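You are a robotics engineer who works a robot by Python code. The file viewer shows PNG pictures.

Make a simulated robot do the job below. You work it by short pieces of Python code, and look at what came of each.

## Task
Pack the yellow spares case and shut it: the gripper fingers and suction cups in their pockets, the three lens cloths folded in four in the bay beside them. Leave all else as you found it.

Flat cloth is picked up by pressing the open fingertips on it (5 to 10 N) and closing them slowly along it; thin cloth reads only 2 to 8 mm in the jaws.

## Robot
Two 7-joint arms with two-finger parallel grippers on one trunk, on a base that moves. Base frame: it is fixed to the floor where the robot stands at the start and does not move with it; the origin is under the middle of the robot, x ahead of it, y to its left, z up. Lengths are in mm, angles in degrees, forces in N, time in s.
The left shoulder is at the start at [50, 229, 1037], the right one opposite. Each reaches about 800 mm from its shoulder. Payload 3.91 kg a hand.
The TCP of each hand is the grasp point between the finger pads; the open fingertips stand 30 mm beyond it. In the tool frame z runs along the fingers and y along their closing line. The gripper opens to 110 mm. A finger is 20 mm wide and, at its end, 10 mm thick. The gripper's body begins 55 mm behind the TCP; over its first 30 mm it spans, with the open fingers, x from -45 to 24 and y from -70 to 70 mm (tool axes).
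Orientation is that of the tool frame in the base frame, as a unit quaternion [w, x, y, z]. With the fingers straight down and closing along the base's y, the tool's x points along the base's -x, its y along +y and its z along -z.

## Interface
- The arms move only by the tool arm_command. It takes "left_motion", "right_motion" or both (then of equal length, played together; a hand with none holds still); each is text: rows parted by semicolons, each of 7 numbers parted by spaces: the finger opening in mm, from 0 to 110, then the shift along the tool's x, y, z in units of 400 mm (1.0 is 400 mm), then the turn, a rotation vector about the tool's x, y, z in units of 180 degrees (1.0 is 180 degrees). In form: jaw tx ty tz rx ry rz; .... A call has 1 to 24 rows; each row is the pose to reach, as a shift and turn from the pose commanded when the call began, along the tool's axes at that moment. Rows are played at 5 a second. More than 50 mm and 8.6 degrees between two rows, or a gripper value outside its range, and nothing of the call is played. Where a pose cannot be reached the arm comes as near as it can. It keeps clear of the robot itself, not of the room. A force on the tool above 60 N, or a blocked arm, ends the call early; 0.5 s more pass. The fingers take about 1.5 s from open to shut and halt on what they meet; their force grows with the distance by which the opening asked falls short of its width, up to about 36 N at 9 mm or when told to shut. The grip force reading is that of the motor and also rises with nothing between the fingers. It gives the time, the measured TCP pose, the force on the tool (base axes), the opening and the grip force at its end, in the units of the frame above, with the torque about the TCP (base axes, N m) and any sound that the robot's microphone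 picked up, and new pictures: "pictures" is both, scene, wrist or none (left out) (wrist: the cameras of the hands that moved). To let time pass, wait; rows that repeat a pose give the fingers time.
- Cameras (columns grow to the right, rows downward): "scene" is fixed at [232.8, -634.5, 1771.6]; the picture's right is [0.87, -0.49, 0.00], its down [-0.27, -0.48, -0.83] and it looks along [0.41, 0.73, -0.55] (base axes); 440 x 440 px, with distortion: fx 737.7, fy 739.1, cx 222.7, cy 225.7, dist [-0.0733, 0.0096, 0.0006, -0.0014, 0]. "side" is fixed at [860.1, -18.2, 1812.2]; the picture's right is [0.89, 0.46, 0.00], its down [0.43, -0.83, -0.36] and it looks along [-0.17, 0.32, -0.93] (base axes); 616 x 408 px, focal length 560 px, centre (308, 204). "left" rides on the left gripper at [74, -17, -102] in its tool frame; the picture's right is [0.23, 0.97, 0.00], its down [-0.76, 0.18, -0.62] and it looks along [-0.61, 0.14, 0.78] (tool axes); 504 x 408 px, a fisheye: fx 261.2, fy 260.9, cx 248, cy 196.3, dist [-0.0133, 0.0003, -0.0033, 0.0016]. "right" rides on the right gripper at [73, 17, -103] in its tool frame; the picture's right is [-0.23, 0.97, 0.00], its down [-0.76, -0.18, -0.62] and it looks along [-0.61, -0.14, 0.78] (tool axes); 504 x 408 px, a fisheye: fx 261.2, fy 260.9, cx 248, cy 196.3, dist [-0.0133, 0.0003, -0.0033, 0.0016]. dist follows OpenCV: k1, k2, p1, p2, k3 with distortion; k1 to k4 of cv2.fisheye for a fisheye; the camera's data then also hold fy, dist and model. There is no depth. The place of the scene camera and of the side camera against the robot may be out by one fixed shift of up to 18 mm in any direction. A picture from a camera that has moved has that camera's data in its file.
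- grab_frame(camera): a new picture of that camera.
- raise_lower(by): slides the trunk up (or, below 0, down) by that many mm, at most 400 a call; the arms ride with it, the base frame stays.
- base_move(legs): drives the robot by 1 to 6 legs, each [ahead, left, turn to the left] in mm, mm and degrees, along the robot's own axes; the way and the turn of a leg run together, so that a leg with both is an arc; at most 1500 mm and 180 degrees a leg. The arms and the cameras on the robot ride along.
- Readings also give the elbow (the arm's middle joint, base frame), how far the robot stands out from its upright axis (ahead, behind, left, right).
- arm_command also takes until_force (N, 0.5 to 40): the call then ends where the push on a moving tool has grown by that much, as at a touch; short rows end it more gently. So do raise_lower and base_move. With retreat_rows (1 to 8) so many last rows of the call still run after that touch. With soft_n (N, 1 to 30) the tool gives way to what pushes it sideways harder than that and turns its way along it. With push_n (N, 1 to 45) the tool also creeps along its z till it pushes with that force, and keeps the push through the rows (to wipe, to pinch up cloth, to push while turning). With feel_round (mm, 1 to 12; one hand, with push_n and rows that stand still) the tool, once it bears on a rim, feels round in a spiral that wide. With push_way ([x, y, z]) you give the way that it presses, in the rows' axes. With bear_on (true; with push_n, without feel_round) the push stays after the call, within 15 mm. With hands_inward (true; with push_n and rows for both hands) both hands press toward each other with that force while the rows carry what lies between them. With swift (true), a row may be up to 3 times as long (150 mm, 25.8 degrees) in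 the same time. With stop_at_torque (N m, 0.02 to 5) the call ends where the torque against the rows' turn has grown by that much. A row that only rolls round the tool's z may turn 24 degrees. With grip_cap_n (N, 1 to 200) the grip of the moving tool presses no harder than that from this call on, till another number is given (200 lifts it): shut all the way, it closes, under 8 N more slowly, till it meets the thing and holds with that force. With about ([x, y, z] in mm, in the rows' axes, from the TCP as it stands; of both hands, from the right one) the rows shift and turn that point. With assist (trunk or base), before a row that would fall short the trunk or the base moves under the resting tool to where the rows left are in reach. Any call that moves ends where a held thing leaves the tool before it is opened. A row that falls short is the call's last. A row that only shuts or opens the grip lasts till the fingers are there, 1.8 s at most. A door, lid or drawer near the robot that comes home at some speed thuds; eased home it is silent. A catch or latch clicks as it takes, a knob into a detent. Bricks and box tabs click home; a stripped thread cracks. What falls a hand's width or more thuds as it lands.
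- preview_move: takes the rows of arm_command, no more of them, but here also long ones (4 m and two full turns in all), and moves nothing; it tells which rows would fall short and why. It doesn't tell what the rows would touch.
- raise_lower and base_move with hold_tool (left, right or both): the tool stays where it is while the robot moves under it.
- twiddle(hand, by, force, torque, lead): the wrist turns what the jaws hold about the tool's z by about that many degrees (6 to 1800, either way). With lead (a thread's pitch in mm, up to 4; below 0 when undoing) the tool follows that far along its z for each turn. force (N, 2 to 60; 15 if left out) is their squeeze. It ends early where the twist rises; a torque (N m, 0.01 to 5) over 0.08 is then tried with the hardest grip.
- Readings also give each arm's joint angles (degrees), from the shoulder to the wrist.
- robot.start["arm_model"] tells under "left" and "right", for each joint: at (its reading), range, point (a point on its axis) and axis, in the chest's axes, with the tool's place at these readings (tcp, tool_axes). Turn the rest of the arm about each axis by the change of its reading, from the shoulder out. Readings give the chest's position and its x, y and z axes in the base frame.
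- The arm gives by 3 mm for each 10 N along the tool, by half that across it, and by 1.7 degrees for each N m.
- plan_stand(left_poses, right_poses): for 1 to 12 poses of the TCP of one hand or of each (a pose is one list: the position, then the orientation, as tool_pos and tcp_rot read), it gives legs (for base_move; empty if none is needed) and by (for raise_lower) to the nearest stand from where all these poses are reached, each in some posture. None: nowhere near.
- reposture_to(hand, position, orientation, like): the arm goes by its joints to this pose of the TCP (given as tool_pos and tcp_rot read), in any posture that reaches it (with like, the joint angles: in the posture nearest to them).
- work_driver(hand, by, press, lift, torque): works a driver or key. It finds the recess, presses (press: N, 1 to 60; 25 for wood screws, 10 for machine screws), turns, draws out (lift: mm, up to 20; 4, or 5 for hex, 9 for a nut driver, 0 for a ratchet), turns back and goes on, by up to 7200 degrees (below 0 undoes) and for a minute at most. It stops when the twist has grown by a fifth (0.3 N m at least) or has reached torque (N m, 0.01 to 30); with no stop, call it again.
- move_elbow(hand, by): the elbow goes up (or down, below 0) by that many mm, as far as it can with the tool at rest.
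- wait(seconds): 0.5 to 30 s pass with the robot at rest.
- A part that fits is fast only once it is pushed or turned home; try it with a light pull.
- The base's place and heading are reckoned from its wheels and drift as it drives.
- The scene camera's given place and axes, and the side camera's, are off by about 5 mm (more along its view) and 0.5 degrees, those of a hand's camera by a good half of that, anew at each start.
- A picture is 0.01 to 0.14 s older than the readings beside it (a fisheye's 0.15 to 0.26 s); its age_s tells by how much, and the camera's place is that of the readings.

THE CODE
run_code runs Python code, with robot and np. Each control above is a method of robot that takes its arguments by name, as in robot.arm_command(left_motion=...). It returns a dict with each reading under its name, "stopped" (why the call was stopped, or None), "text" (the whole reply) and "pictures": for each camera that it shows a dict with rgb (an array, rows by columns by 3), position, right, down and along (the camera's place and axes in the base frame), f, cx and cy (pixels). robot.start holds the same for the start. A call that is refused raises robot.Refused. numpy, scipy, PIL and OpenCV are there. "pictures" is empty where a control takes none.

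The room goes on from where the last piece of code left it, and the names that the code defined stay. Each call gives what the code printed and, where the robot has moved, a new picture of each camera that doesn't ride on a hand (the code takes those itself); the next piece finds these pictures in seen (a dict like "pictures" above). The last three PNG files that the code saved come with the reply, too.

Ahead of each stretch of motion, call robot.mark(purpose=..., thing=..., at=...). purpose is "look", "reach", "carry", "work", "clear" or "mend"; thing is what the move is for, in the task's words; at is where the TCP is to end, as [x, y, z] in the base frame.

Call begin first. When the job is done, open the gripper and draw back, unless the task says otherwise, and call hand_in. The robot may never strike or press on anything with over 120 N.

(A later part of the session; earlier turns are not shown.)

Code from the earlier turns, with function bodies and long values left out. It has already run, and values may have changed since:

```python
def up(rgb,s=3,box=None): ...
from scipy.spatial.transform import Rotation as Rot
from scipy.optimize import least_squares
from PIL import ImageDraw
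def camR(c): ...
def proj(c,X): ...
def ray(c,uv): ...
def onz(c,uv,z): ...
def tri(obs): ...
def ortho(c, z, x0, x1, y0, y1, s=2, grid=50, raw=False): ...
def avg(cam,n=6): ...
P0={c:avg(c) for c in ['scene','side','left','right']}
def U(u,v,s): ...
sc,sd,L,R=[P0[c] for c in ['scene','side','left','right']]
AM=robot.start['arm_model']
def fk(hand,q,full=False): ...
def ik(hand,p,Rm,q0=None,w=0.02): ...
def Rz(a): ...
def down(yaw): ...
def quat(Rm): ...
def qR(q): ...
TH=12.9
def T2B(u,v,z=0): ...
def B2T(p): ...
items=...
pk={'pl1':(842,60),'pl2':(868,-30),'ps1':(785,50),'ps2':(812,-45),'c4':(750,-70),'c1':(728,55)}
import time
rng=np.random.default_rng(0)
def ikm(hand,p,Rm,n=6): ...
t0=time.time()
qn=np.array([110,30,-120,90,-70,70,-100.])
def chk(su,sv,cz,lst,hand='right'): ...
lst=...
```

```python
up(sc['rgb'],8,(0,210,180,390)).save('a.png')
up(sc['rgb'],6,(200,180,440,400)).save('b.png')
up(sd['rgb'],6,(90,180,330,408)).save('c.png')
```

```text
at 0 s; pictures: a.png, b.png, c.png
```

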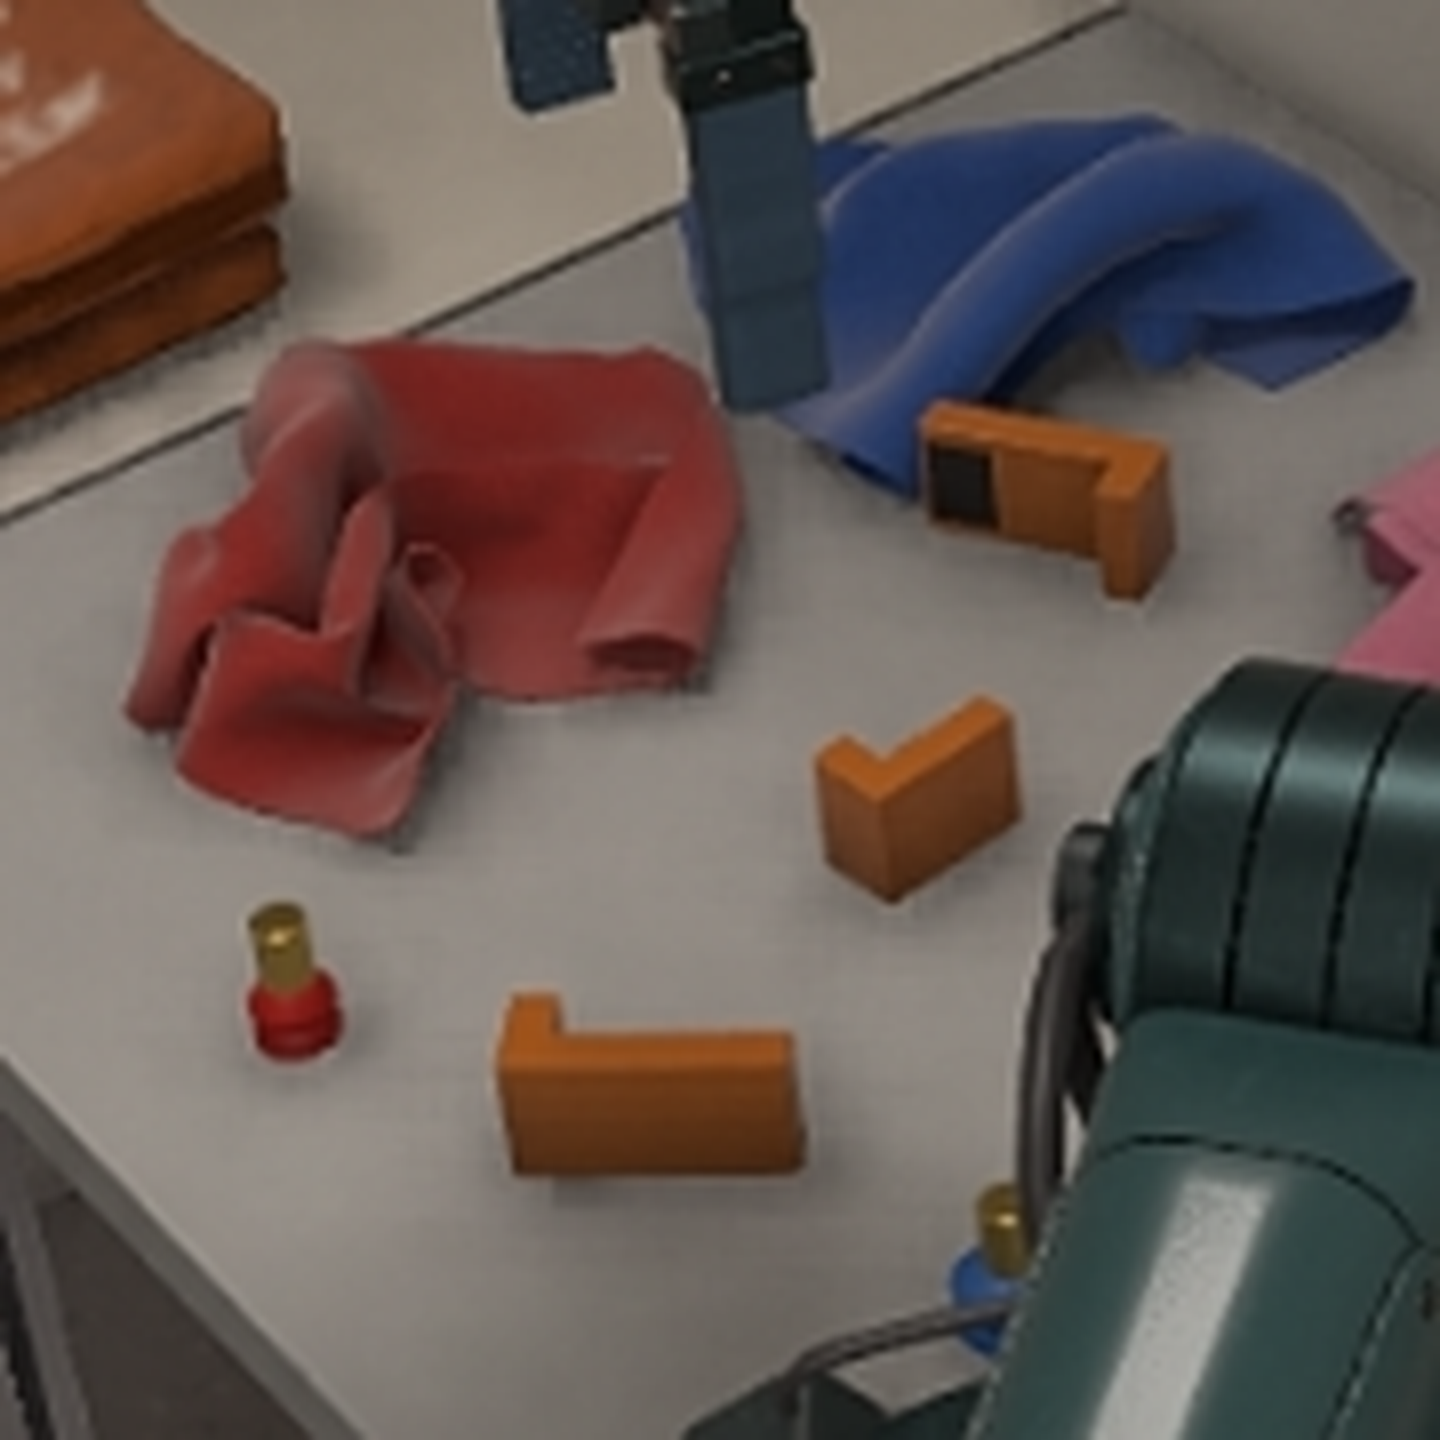

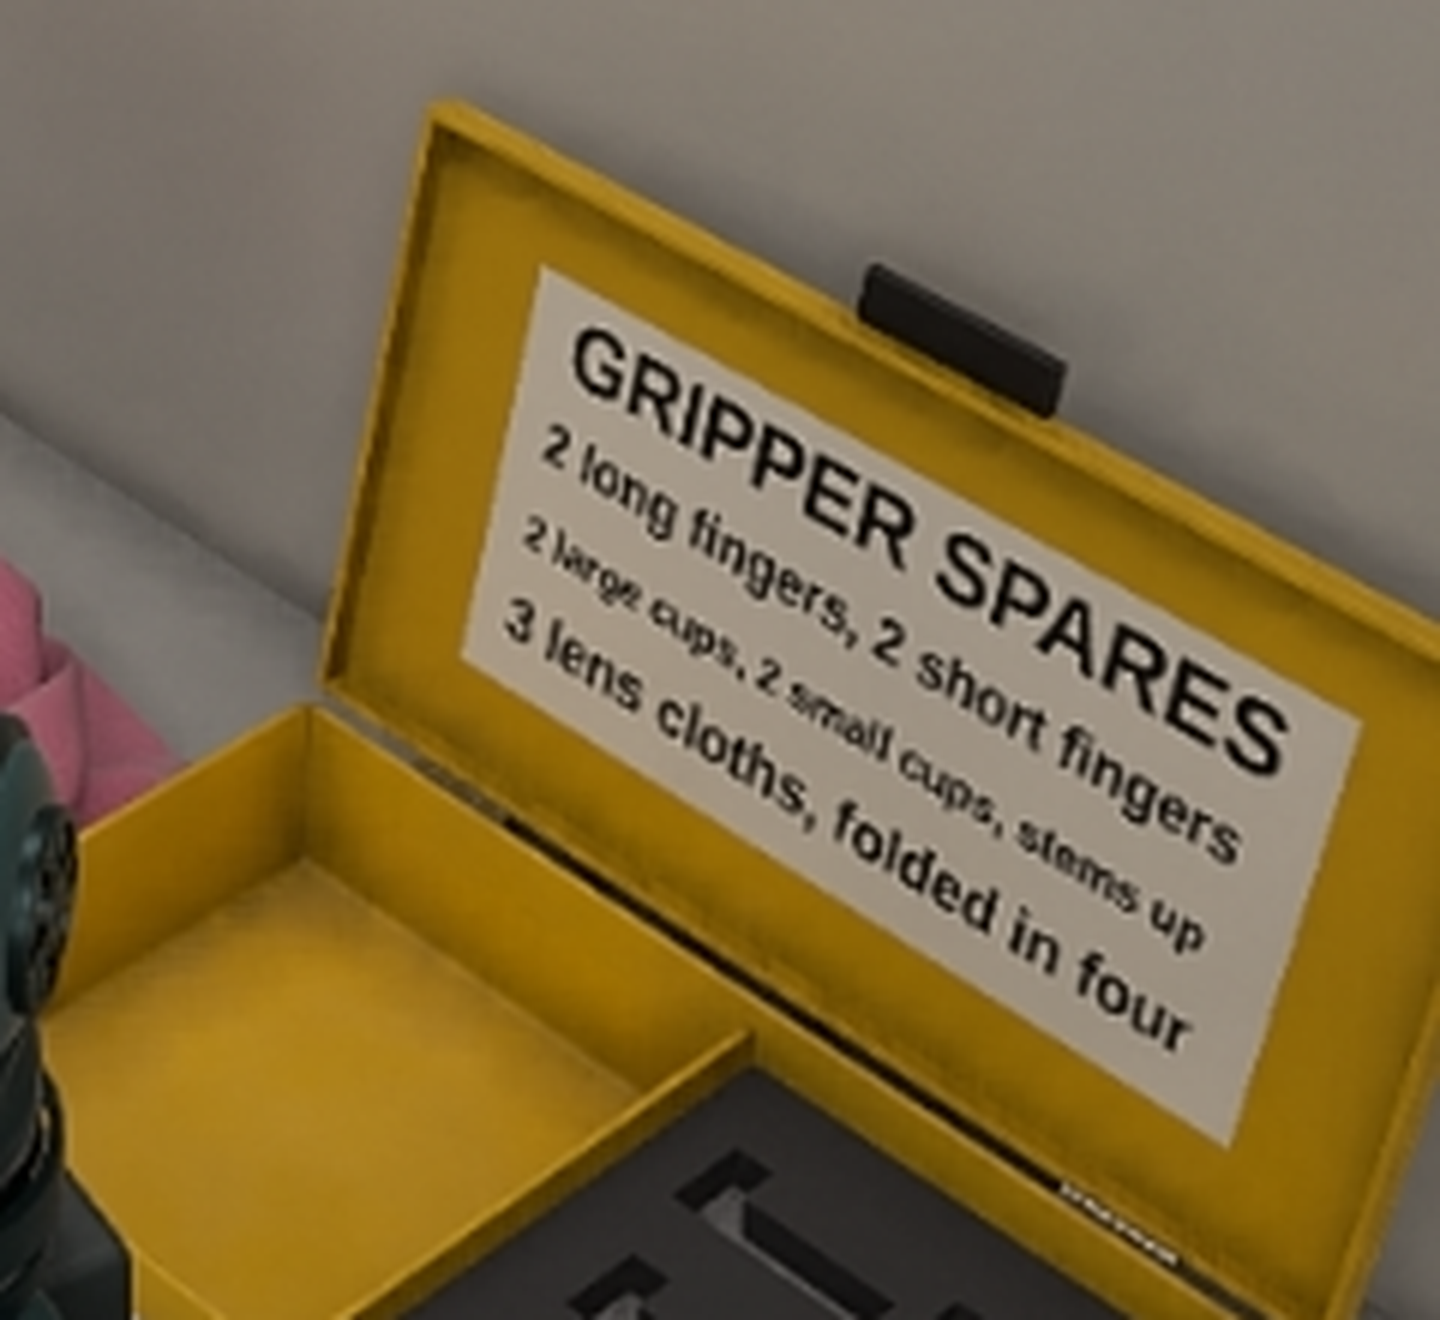

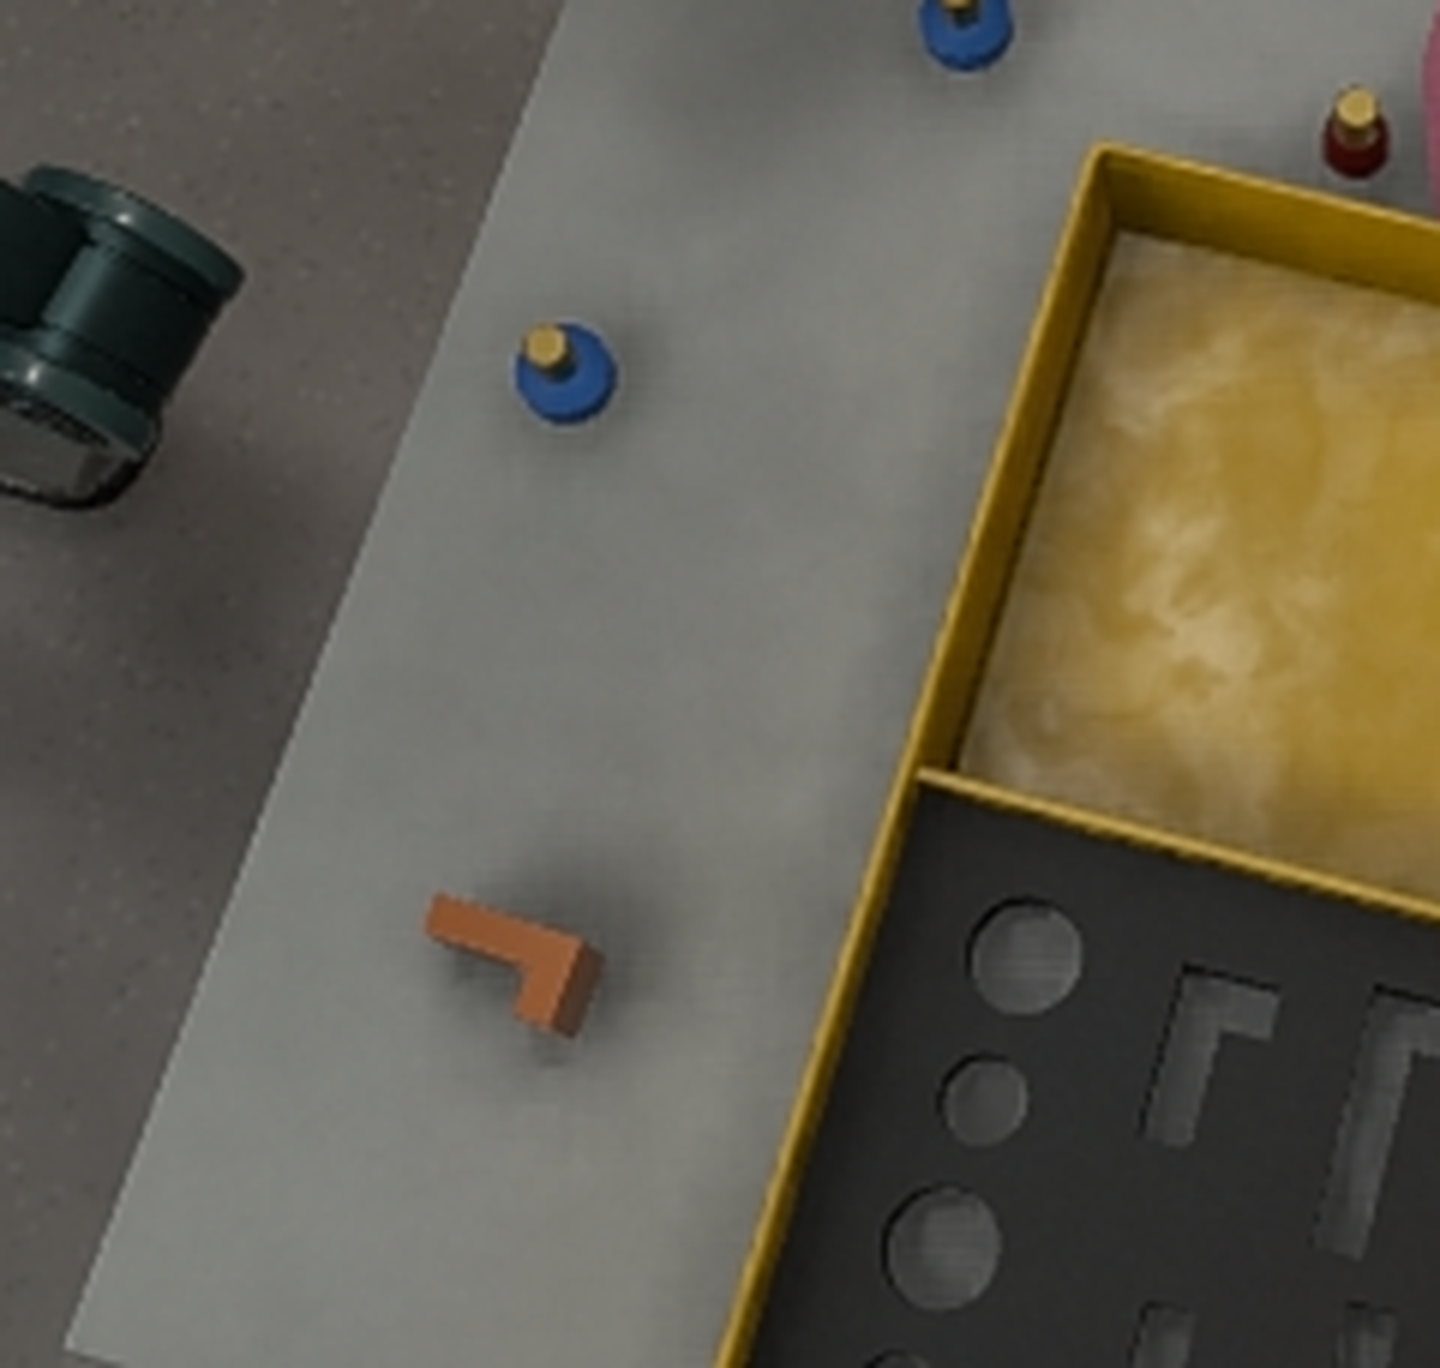

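```python
def mk(cam,o,s): return lambda u,v:(cam,U(u,v,s)+np.array(o))
SCa=mk('scene',(230,330),7); SDb=mk('side',(200,290),8); SDc=mk('side',(150,70),6); SDd=mk('side',(90,180),6)
La=mk('left',(20,30),6); Lb=mk('left',(220,30),6); Rc=mk('right',(230,50),6); SCb=mk('scene',(0,210),8); SCc=mk('scene',(200,180),6); SD0=mk('side',(0,0),2.5)
OBS={
'pl1_c':([SCa(578,345),SDb(953,432)],'foam'),
'pl1_fo':([SCa(651,290),SDb(1085,467)],'foam'),
'pl1_fi':([SCa(691,319),SDb(1071,536)],'foam'),
'pl1_ti':([SCa(834,471),SDb(934,801)],'foam'),
'pl1_to':([SCa(795,503),SDb(867,783)],'foam'),
'ps1_c':([SCa(452,470),SDb(697,406)],'foam'),
'ps1_fo':([SCa(529,412),SDb(829,440)],'foam'),
'ps1_fi':([SCa(570,441),SDb(815,507)],'foam'),
'ps1_ti':([SCa(637,548),SDb(705,652)],'foam'),
'ps1_to':([SCa(597,582),SDb(638,635)],'foam'),
'c1':([SCa(349,587),SDb(484,394),La(497,776)],'foam'),
'c2':([SCa(475,685),SDb(429,586),La(407,787),Rc(743,923)],'foam'),
'c3':([SDb(375,784),La(323,792),Rc(629,966)],'foam'),
'c4':([La(243,799),Rc(512,1008)],'foam'),
'pl2_to':([SCa(907,471),SDb(982,871)],'foam'),
'pl2_ti':([SCa(871,499),SDb(915,855)],'foam'),
'pl2_c':([SCa(1142,633)],'foam'),
'pl2_fo':([SCa(1065,699)],'foam'),
'ps2_to':([SCa(808,617),SDb(716,870)],'foam'),
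'ps2_ti':([SCa(771,649),SDb(648,853)],'foam'),
'ps2_c':([SCa(966,729),La(291,957)],'foam'),
'foamBR':([SCa(1253,586)],'foam'),
'divB':([SCa(664,152),SDb(1256,388)],None),
'divF':([SCa(128,538),SDb(345,152)],None),
'rimFL':([SDc(739,806),La(1156,654),Rc(1453,580)],'rim'),
'rimFR':([La(112,740),Rc(375,1005)],'rim'),
'rimBL':([SDc(1396,966),La(1205,1188),Rc(1404,997),SCc(306,703)],'rim'),
'rimBR':([SCa(1312,541)],'rim'),
'floorBL':([SDc(1352,1030),Rc(1327,901),SCc(303,859)],None),
'red1':([SDc(559,78),Lb(863,195),SCb(277,920)],'cup'),
'red2':([SDc(996,765),Lb(121,808),Rc(1467,653)],'cup'),
'blue1':([SDc(596,644),La(1345,399),Rc(1493,327),SCb(1003,1203)],'cup'),
'blue2':([SDc(184,1003),La(797,133),Rc(1147,179)],'cup'),
'l1_c':([SDc(528,290),Lb(587,205),SCb(497,1069)],'fin'),
'l1_fo':([SDc(588,252),Lb(653,265),SCb(513,994)],'fin'),
'l1_to':([SDc(632,441),Lb(420,369),SCb(794,1069)],'fin'),
'l1_ti':([SDc(661,421),Lb(446,396),SCb(793,1033)],'fin'),
'l1_tob':([SDc(644,487),Lb(402,345),SCb(803,1171)],'tab'),
'l1_cb':([Lb(562,184),SCb(514,1176)],'tab'),
's2_c':([SDc(898,320),Lb(609,607),SCb(878,802)],'fin'),
's2_fo':([SDc(908,255),Lb(690,604),SCb(814,761)],'fin'),
's2_to':([SDc(1034,339),Lb(607,738),SCb(1012,714)],'fin'),
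's2_cb':([SDc(900,369),Lb(586,566),SCb(890,904)],'tab'),
's2_tob':([SDc(1031,385),SCb(1022,812)],'tab'),
'l2_c':([SDc(1362,241),SCb(1168,443)],'fin'),
'l2_to':([SDc(1299,72),SCb(938,400)],'fin'),
'l2_fo':([SDc(1288,262),SCb(1135,500)],'fin'),
's1_c':([SDd(584,938),La(357,433)],'fin'),
's1_fo':([SDd(550,1027),La(301,444),Rc(610,601)],'fin'),
's1_to':([SDd(438,892),La(336,302),Rc(655,434)],'fin'),
's1_ti':([SDd(424,931),La(308,311),Rc(619,445)],'fin'),
'tabFR':([SDd(66,1346),La(70,182),Rc(53,371)],'tab'),
'tabFL':([SD0(627,3),Lb(1415,154)],'tab'),
'tabBL':([SD0(1170,111),SCb(1125,6)],'tab'),
'lidTL':([SD0(1088,483),SCc(430,110)],None),
'lidBL':([SDc(1420,965),SCc(322,686),Rc(1403,1014)],None),
'labTL':([SD0(1061,581),SCc(542,264)],None),
'labBL':([SD0(980,633),SCc(461,655)],None),
'tabL':([SD0(1052,760),SCc(872,264)],None),
'tabR':([SD0(1035,892),SCc(1066,366)],None),
}
def adj(c,d):
    c=dict(c); Rm=camR(c)@Rot.from_rotvec(np.radians(d[3:6])).as_matrix().T
    c['position']=np.array(c['position'])+d[:3]; c['right'],c['down'],c['along']=Rm; return c
names=list(OBS); cams=['scene','side','left','right']; grp=['foam','rim','cup','fin','tab']; z0=dict(foam=835,rim=860,cup=826,fin=820,tab=790)
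X0=[]
for n in names:
    o,g=OBS[n]; X0.append(tri([(P0[c],uv) for c,uv in o])[0] if len(o)>1 else onz(P0[o[0][0]],o[0][1],z0[g]))
def unpack(x):
    sh=x[:3]; D=x[3:27].reshape(4,6).copy(); zs=x[27:32]; X=x[32:].reshape(-1,3); return sh,D,zs,X
def resid(x,show=False):
    sh,D,zs,X=unpack(x); r=[sh/10]; C={}
    for i,c in enumerate(cams):
        d=D[i].copy()
        if i<2: r+= [d[:3]/4,d[3:]/0.35]; d[:3]+=sh
        else: r+=[d[:3]/2.5,d[3:]/0.3]
        C[c]=adj(P0[c],d)
    for c in cams:
        idx=[(j,uv) for j,n in enumerate(names) for cc,uv in OBS[n][0] if cc==c]
        e=proj(C[c],X[[j for j,_ in idx]])-np.array([uv for _,uv in idx]); r.append(e.ravel()/0.35)
        if show: print(c,e.std(),[(names[j],ee.round(1).tolist()) for (j,_),ee in zip(idx,e) if np.abs(ee).max()>0.7])
    r.append(np.array([(X[j,2]-zs[grp.index(OBS[n][1])])/0.3 for j,n in enumerate(names) if OBS[n][1]]))
    if show: return C
    return np.concatenate(r)
s=least_squares(resid,np.r_[np.zeros(27),[z0[g] for g in grp],np.ravel(X0)],loss='soft_l1')
sh,D,zs,X=unpack(s.x); C0=resid(s.x,True); print(sh.round(1),D.round(2),dict(zip(grp,zs.round(1))))
PT=dict(zip(names,X))
for n in names: print(n,PT[n].round(1),B2T(PT[n]).round(1)[:2])
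```

```text
scene 0.22787548291607634 [('divF', [-1.0, -0.1]), ('floorBL', [-0.3, -0.8]), ('l1_to', [-0.8, -0.5])]
side 0.22716898780436207 [('divF', [0.1, 1.4])]
left 0.294659944445556 [('ps2_c', [1.0, -0.1]), ('l1_to', [-1.0, -0.1])]
right 0.2662290177032915 [('blue1', [0.9, 0.1])]
[-0.9 -2.2  4.9] [[ 0.35  0.04  1.31  0.2   0.32 -0.45]
 [-0.5  -0.39 -0.55 -0.13 -0.08 -0.  ]
 [-1.17  0.15 -0.73 -0.21  0.4  -0.12]
 [ 1.25 -0.01  0.44  0.15  0.18  0.27]] {'foam': np.float64(844.5), 'rim': np.float64(866.1), 'cup': np.float64(834.3), 'fin': np.float64(832.7), 'tab': np.float64(797.6)}
pl1_c [819.4  95.1 844.5] [819.9 -90.3]
pl1_fo [847.1 101.6 844.5] [848.4 -90.1]
pl1_fi [850.4  87.8 844.5] [ 848.5 -104.2]
pl1_ti [849.2  27.7 844.5] [ 833.9 -162.6]
pl1_to [835.1  24.4 844.5] [ 819.5 -162.7]
ps1_c [768.6  75.2 844.6] [766.  -98.2]
ps1_fo [796.3  81.9 844.5] [794.5 -98. ]
ps1_fi [799.9  68.6 844.5] [ 795.  -111.7]
ps1_ti [793.3  31.9 844.5] [ 780.4 -146. ]
ps1_to [779.1  28.3 844.5] [ 765.8 -146.4]
c1 [726.6  56.4 844.5] [ 720.9 -107.2]
c2 [735.9  16.8 844.4] [ 721.1 -147.9]
c3 [745.1 -22.5 844.4] [ 721.3 -188.3]
c4 [753.8 -62.5 844.5] [ 720.8 -229.2]
pl2_to [864.4  19.5 844.5] [ 847. -174.]
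pl2_ti [850.9  16.2 844.5] [ 833.1 -174.2]
pl2_c [880.5 -49.9 844.5] [ 847.1 -245.3]
pl2_fo [851.9 -56.4 844.5] [ 817.8 -245.1]
ps2_to [815.7  -5.4 844.4] [ 793.9 -187.4]
ps2_ti [801.9  -9.  844.5] [ 779.7 -187.8]
ps2_c [826.1 -52.2 844.6] [ 793.6 -235.3]
foamBR [912.9 -52.1 844.5] [ 878.3 -254.6]
divB [871.9 131.3 855.8] [879.3 -66.6]
divF [679.6  83.7 861.8] [681.2 -70.1]
rimFL [632.7 275.7 866. ] [678.3 127.5]
rimFR [ 721.2 -107.   866.1] [ 679.1 -265.3]
rimBL [831.2 321.1 866.2] [881.9 127.5]
rimBR [918.5 -62.1 866.1] [ 881.5 -265.6]
floorBL [826.5 315.  807.6] [876.  122.5]
red1 [443.1 490.2 834.3] [541.4 378.9]
red2 [690.3 333.9 834.2] [747.5 171.3]
blue1 [558.4 312.6 834.2] [614.1 180.1]
blue2 [506.4 150.6 834.4] [527.2  33.7]
l1_c [473.5 415.  832.7] [554.2 298.8]
l1_fo [484.5 437.7 832.7] [570.  318.5]
l1_to [532.9 382.3 832.7] [604.8 253.7]
l1_ti [538.  392.9 832.7] [612.1 262.9]
l1_tob [533.6 383.7 797.6] [605.7 254.9]
l1_cb [472.7 415.9 797.6] [553.6 299.9]
s2_c [588.2 461.3 832.7] [676.4 318.3]
s2_fo [580.2 485.1 832.7] [673.8 343.3]
s2_to [631.2 476.4 832.6] [721.6 323.5]
s2_cb [588.7 462.6 797.6] [677.1 319.5]
s2_tob [631.4 478.2 797.7] [722.2 325.2]
l2_c [713.  560.6 832.8] [820.1 387.3]
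l2_to [666.4 610.6 832.8] [785.9 446.4]
l2_fo [694.5 541.8 832.8] [798.  373.1]
s1_c [610.7   3.3 832.8] [ 596.1 -133.1]
s1_fo [615.7 -21.7 832.8] [ 595.3 -158.6]
s1_to [566.6  -4.7 832.7] [ 551.3 -131.1]
s1_ti [569.  -15.7 832.8] [ 551.1 -142.3]
tabFR [ 531.  -161.3  797.5] [ 481.6 -275.7]
tabFL [334.1 706.8 797.6] [483.5 614.4]
tabBL [815.3 822.4 797.6] [978.4 619.6]
lidTL [ 880.3  334.3 1069.9] [932.7 129.3]
lidBL [837.6 322.3 870. ] [888.4 127.1]
labTL [ 891.1  285.4 1037.3] [932.3  79.3]
labBL [862.8 279.1 901.8] [903.3  79.5]
tabL [ 923.4  171.6 1091.5] [938.5 -38.9]
tabR [ 942.3  107.4 1088.2] [ 942.5 -105.7]
at 0 s; pictures: none, as the robot has not moved
```

```python
def toolcam(c,pos,rot):
    Rt=qR(rot); c=dict(c); c['position']=Rt.T@(np.array(c['position'])-pos); 
    for k in('right','down','along'): c[k]=Rt.T@np.array(c[k])
    return c
S=robot.start
Lt=toolcam(L,np.array(S['left_tool_pos']),S['left_tcp_rot']); Rt_=toolcam(R,np.array(S['right_tool_pos']),S['right_tcp_rot'])
print({k:np.round(Rt_[k],3) for k in('position','right','down','along')})
def rot180(u,v,s=3): p=U(u,v,s); return np.array([503-p[0],407-p[1]])
for p in [(275,462),(1245,608)]: print('L rail',onz(Lt,rot180(*p),-55).round(1))
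for p in [(245,610),(1260,462)]: print('R rail',onz(Rt_,rot180(*p),-55).round(1))
def onx(c,uv,x):
    d=ray(c,uv); p=np.array(c['position'],float); return p+d*(x-p[0])/d[0]
for p in [(135,482),(1310,317),(160,420),(45,190),(1365,110),(1315,285)]: print('R body',onx(Rt_,rot180(*p),24).round(1))
for p in [(480,852),(478,770),(1042,738),(1004,665)]: print('R tips',onz(Rt_,rot180(*p),30).round(1))
for p in [(486,735),(517,665),(1030,845),(1032,765)]: print('L tips',onz(Lt,rot180(*p),30).round(1))
def drawpts(c,polys,s=5,box=None,col=(0,255,0),im=None):
    if im is None: im=up(c['rgb'],s,box)
    d=ImageDraw.Draw(im); o=np.array(box[:2]) if box else np.zeros(2)
    for pl in polys:
        uv=(proj(c,np.array(pl,float))-o+.5)*s-.5
        if len(uv)==1: d.ellipse([uv[0,0]-3,uv[0,1]-3,uv[0,0]+3,uv[0,1]+3],outline=col)
        else: d.line([tuple(p) for p in uv],fill=col,width=1)
    return im
def rect(x0,x1,y0,y1,z): return np.array([[x0,y0,z],[x1,y0,z],[x1,y1,z],[x0,y1,z],[x0,y0,z]],float)
tp=np.array(S['left_tool_pos']); tR=qR(S['left_tcp_rot'])
polys=[rect(-10,10,55,65,30),rect(-10,10,-55,-65,30),rect(-24,24,-70,70,-55),rect(-24,24,-70,70,-85),rect(-24,24,-70,70,-115)]
polys=[p@tR.T+tp for p in polys]
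drawpts(C0['scene'],polys,7,(0,80,150,280)).save('a.png'); drawpts(C0['side'],polys,8,(90,0,250,140)).save('b.png')
```

```text
{'position': array([  73.514,   17.851, -102.126]), 'right': array([-0.225,  0.974, -0.   ]), 'down': array([-0.763, -0.176, -0.622]), 'along': array([-0.606, -0.14 ,  0.783])}
L rail [ 24.8  52.8 -55. ]
L rail [ 23.6 -50.4 -55. ]
R rail [ 23.3  56.5 -55. ]
R rail [ 25.3 -51.7 -55. ]
R body [ 24.   58.8 -72.6]
R body [ 24.  -50.9 -74.2]
R body [ 24.   53.3 -77.3]
R body [ 24.   54.6 -98.1]
R body [ 24.  -48.5 -97.9]
R body [ 24.  -49.7 -78.1]
R tips [10.4 58.4 30. ]
R tips [-7.7 58.1 30. ]
R tips [ 10.5 -54.4  30. ]
R tips [ -8.7 -53.7  30. ]
L tips [ 9.7 56.9 30. ]
L tips [-8.5 57.6 30. ]
L tips [  8.8 -52.7  30. ]
L tips [ -8.8 -52.1  30. ]
at 0 s; pictures: a.png, b.png
```

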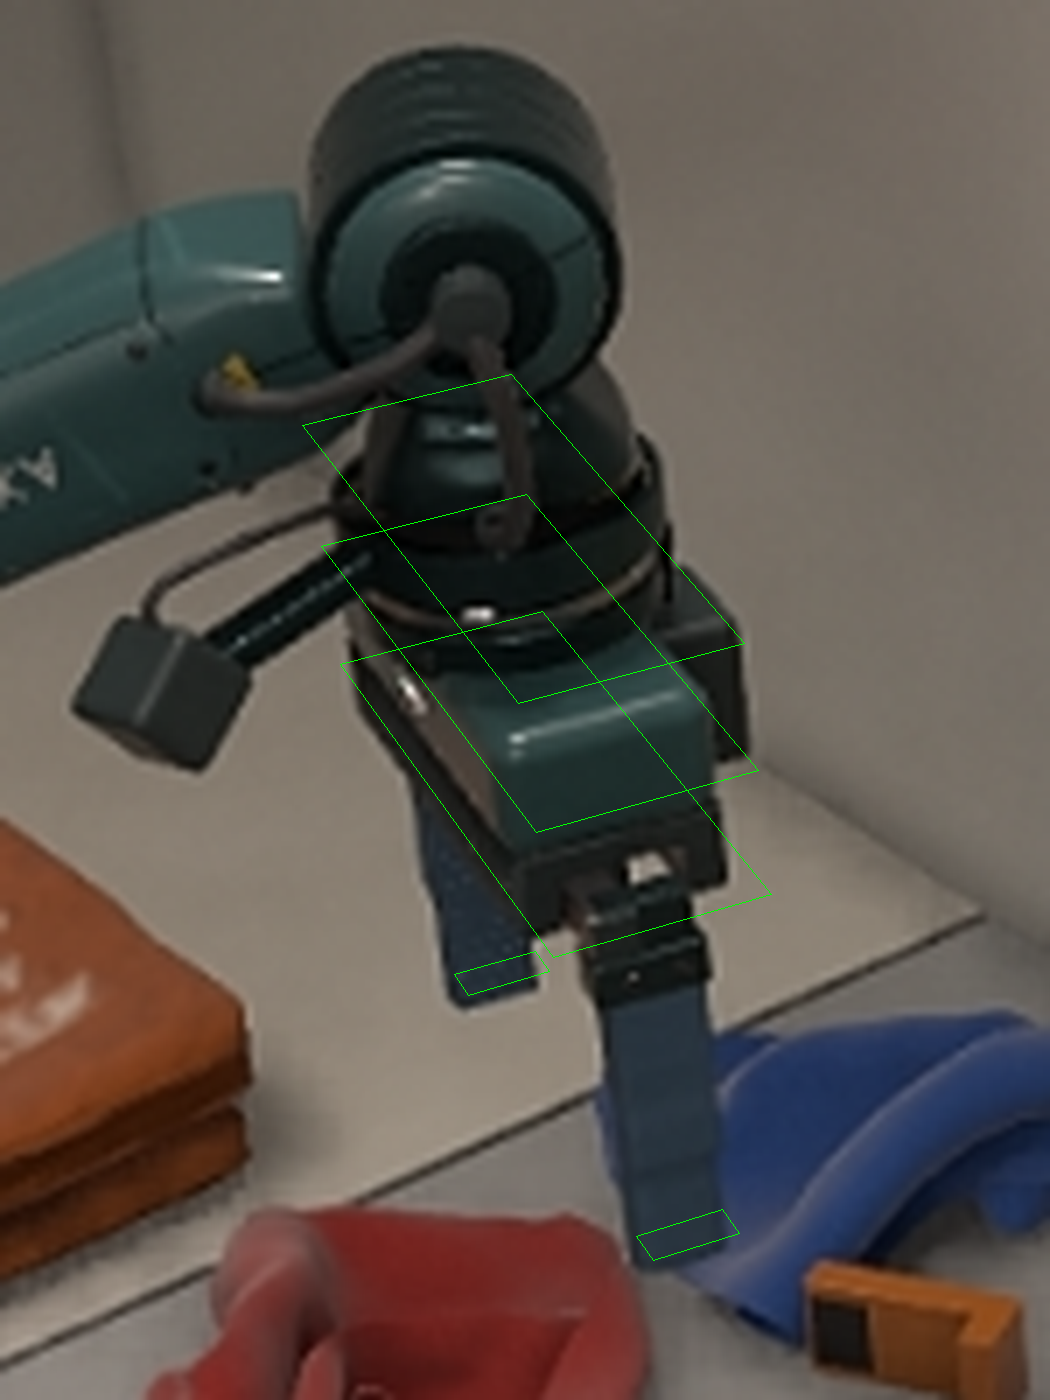

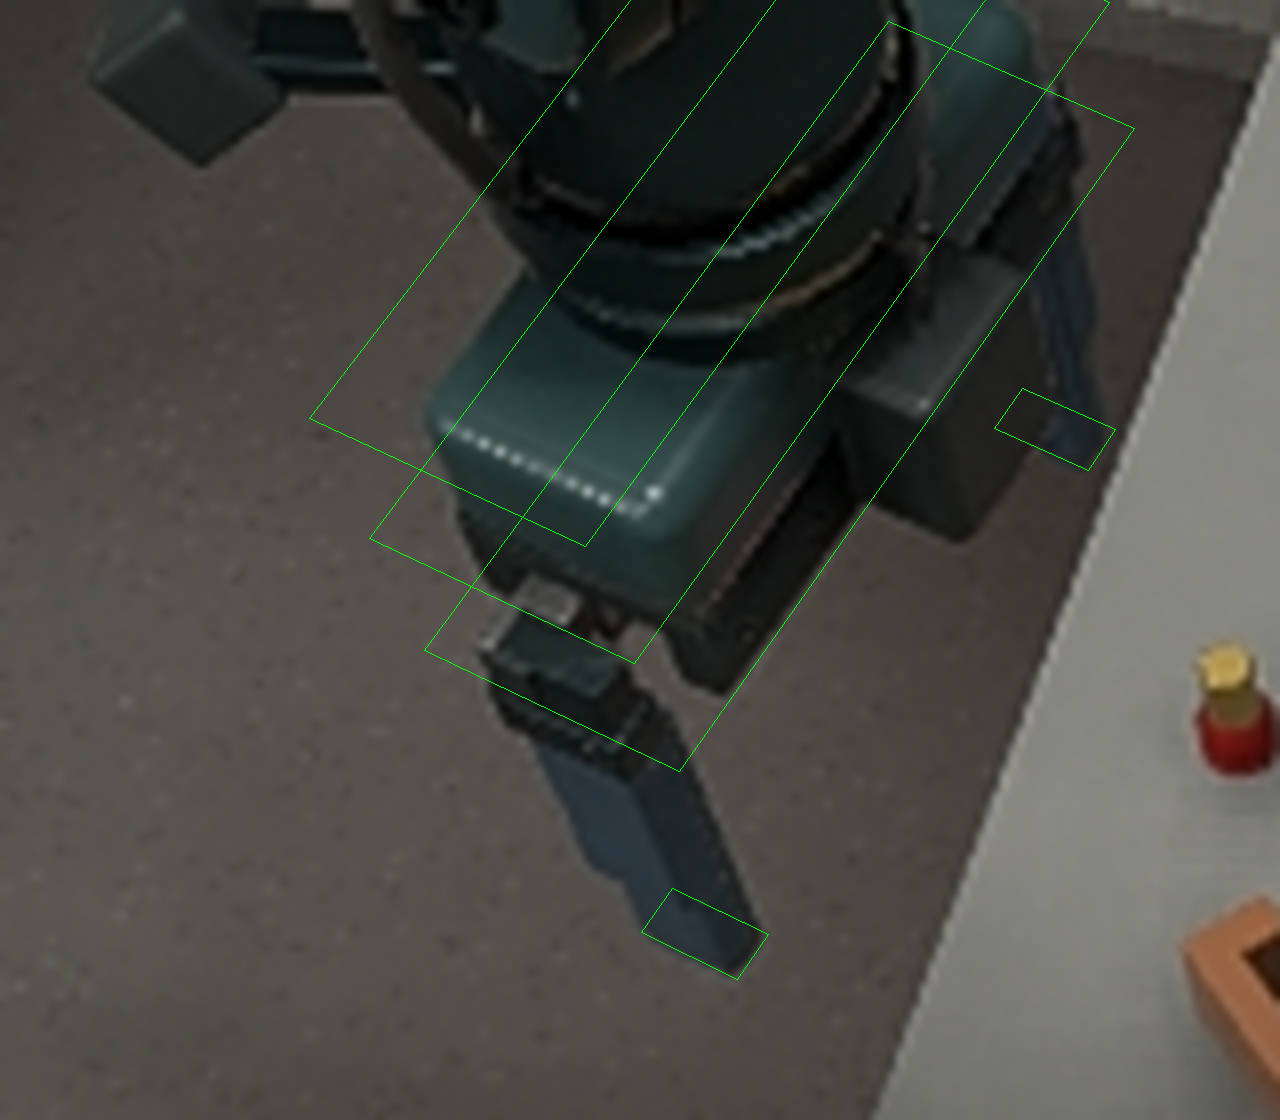

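```python
ST=dict(robot.start)
def upd(r):
    for k,v in r.items():
        if k not in('pictures','text'): ST[k]=v
    return r
def leg_to(u,v,h=TH):
    x,y,h0=ST['robot x, y, heading']; d=Rz(-h0)@(T2B(u,v)-np.array([x,y,0])); th=h-h0
    k=1 if abs(th)<1e-3 else np.radians(th)/2/np.sin(np.radians(th)/2)
    a=Rz(-th/2)@d*k; return [round(float(a[0]),1),round(float(a[1]),1),round(float(th),1)]
lg=leg_to(255,150); print(lg)
robot.mark(purpose='reach',thing='gripper fingers and suction cups',at=[*T2B(719,19,1108).round().tolist()])
r=upd(robot.base_move(legs=[lg])); print(r['text'])
P1={c:avg(c,4) for c in ['scene','side','left','right']}
up(P1['right']['rgb'][::-1,::-1],3).save('r.png'); up(P1['left']['rgb'][::-1,::-1],3).save('l.png')
```

```text
[235.4, 181.7, 13.2]
clock: 2.5
left_tool_pos: [641.6, 633.1, 1153.9]
left_tcp_rot: [0.003, -0.113, 0.994, 0.001]
left_force: [0.2, 0.0, -0.1]
left_ft_torque: [-0.01, 0.02, 0.0]
left_finger_gap: 109.9
left_grip_force: 0.0
left_joint angles: [138.2, 31.6, -123.0, 55.0, -55.3, 109.4, -162.9]
left_elbow: [361.1, 636.1, 1233.1]
right_tool_pos: [697.7, 193.8, 1108.4]
right_tcp_rot: [-0.001, -0.115, 0.993, -0.002]
right_force: [0.1, -0.1, 0.1]
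right_ft_torque: [0.01, 0.01, 0.0]
right_finger_gap: 109.9
right_grip_force: 0.1
right_joint angles: [137.8, 23.6, -115.1, 77.7, -47.8, 97.6, -132.7]
right_elbow: [539.1, -56.0, 1247.1]
trunk travel left (down, up): [-256.0, 247.0]
robot x, y, heading: [217.8, 213.5, 13.3]
stands out: [560.0, 300.0, 450.0, 410.0]
chest position: [215.8, 213.2, 1036.6]
chest axes: [[0.9726, 0.2324, -0.0003], [-0.2324, 0.9726, -0.0002], [0.0002, 0.0003, 1.0]]
at 3 s; pictures: scene, side, r.png, l.png
```

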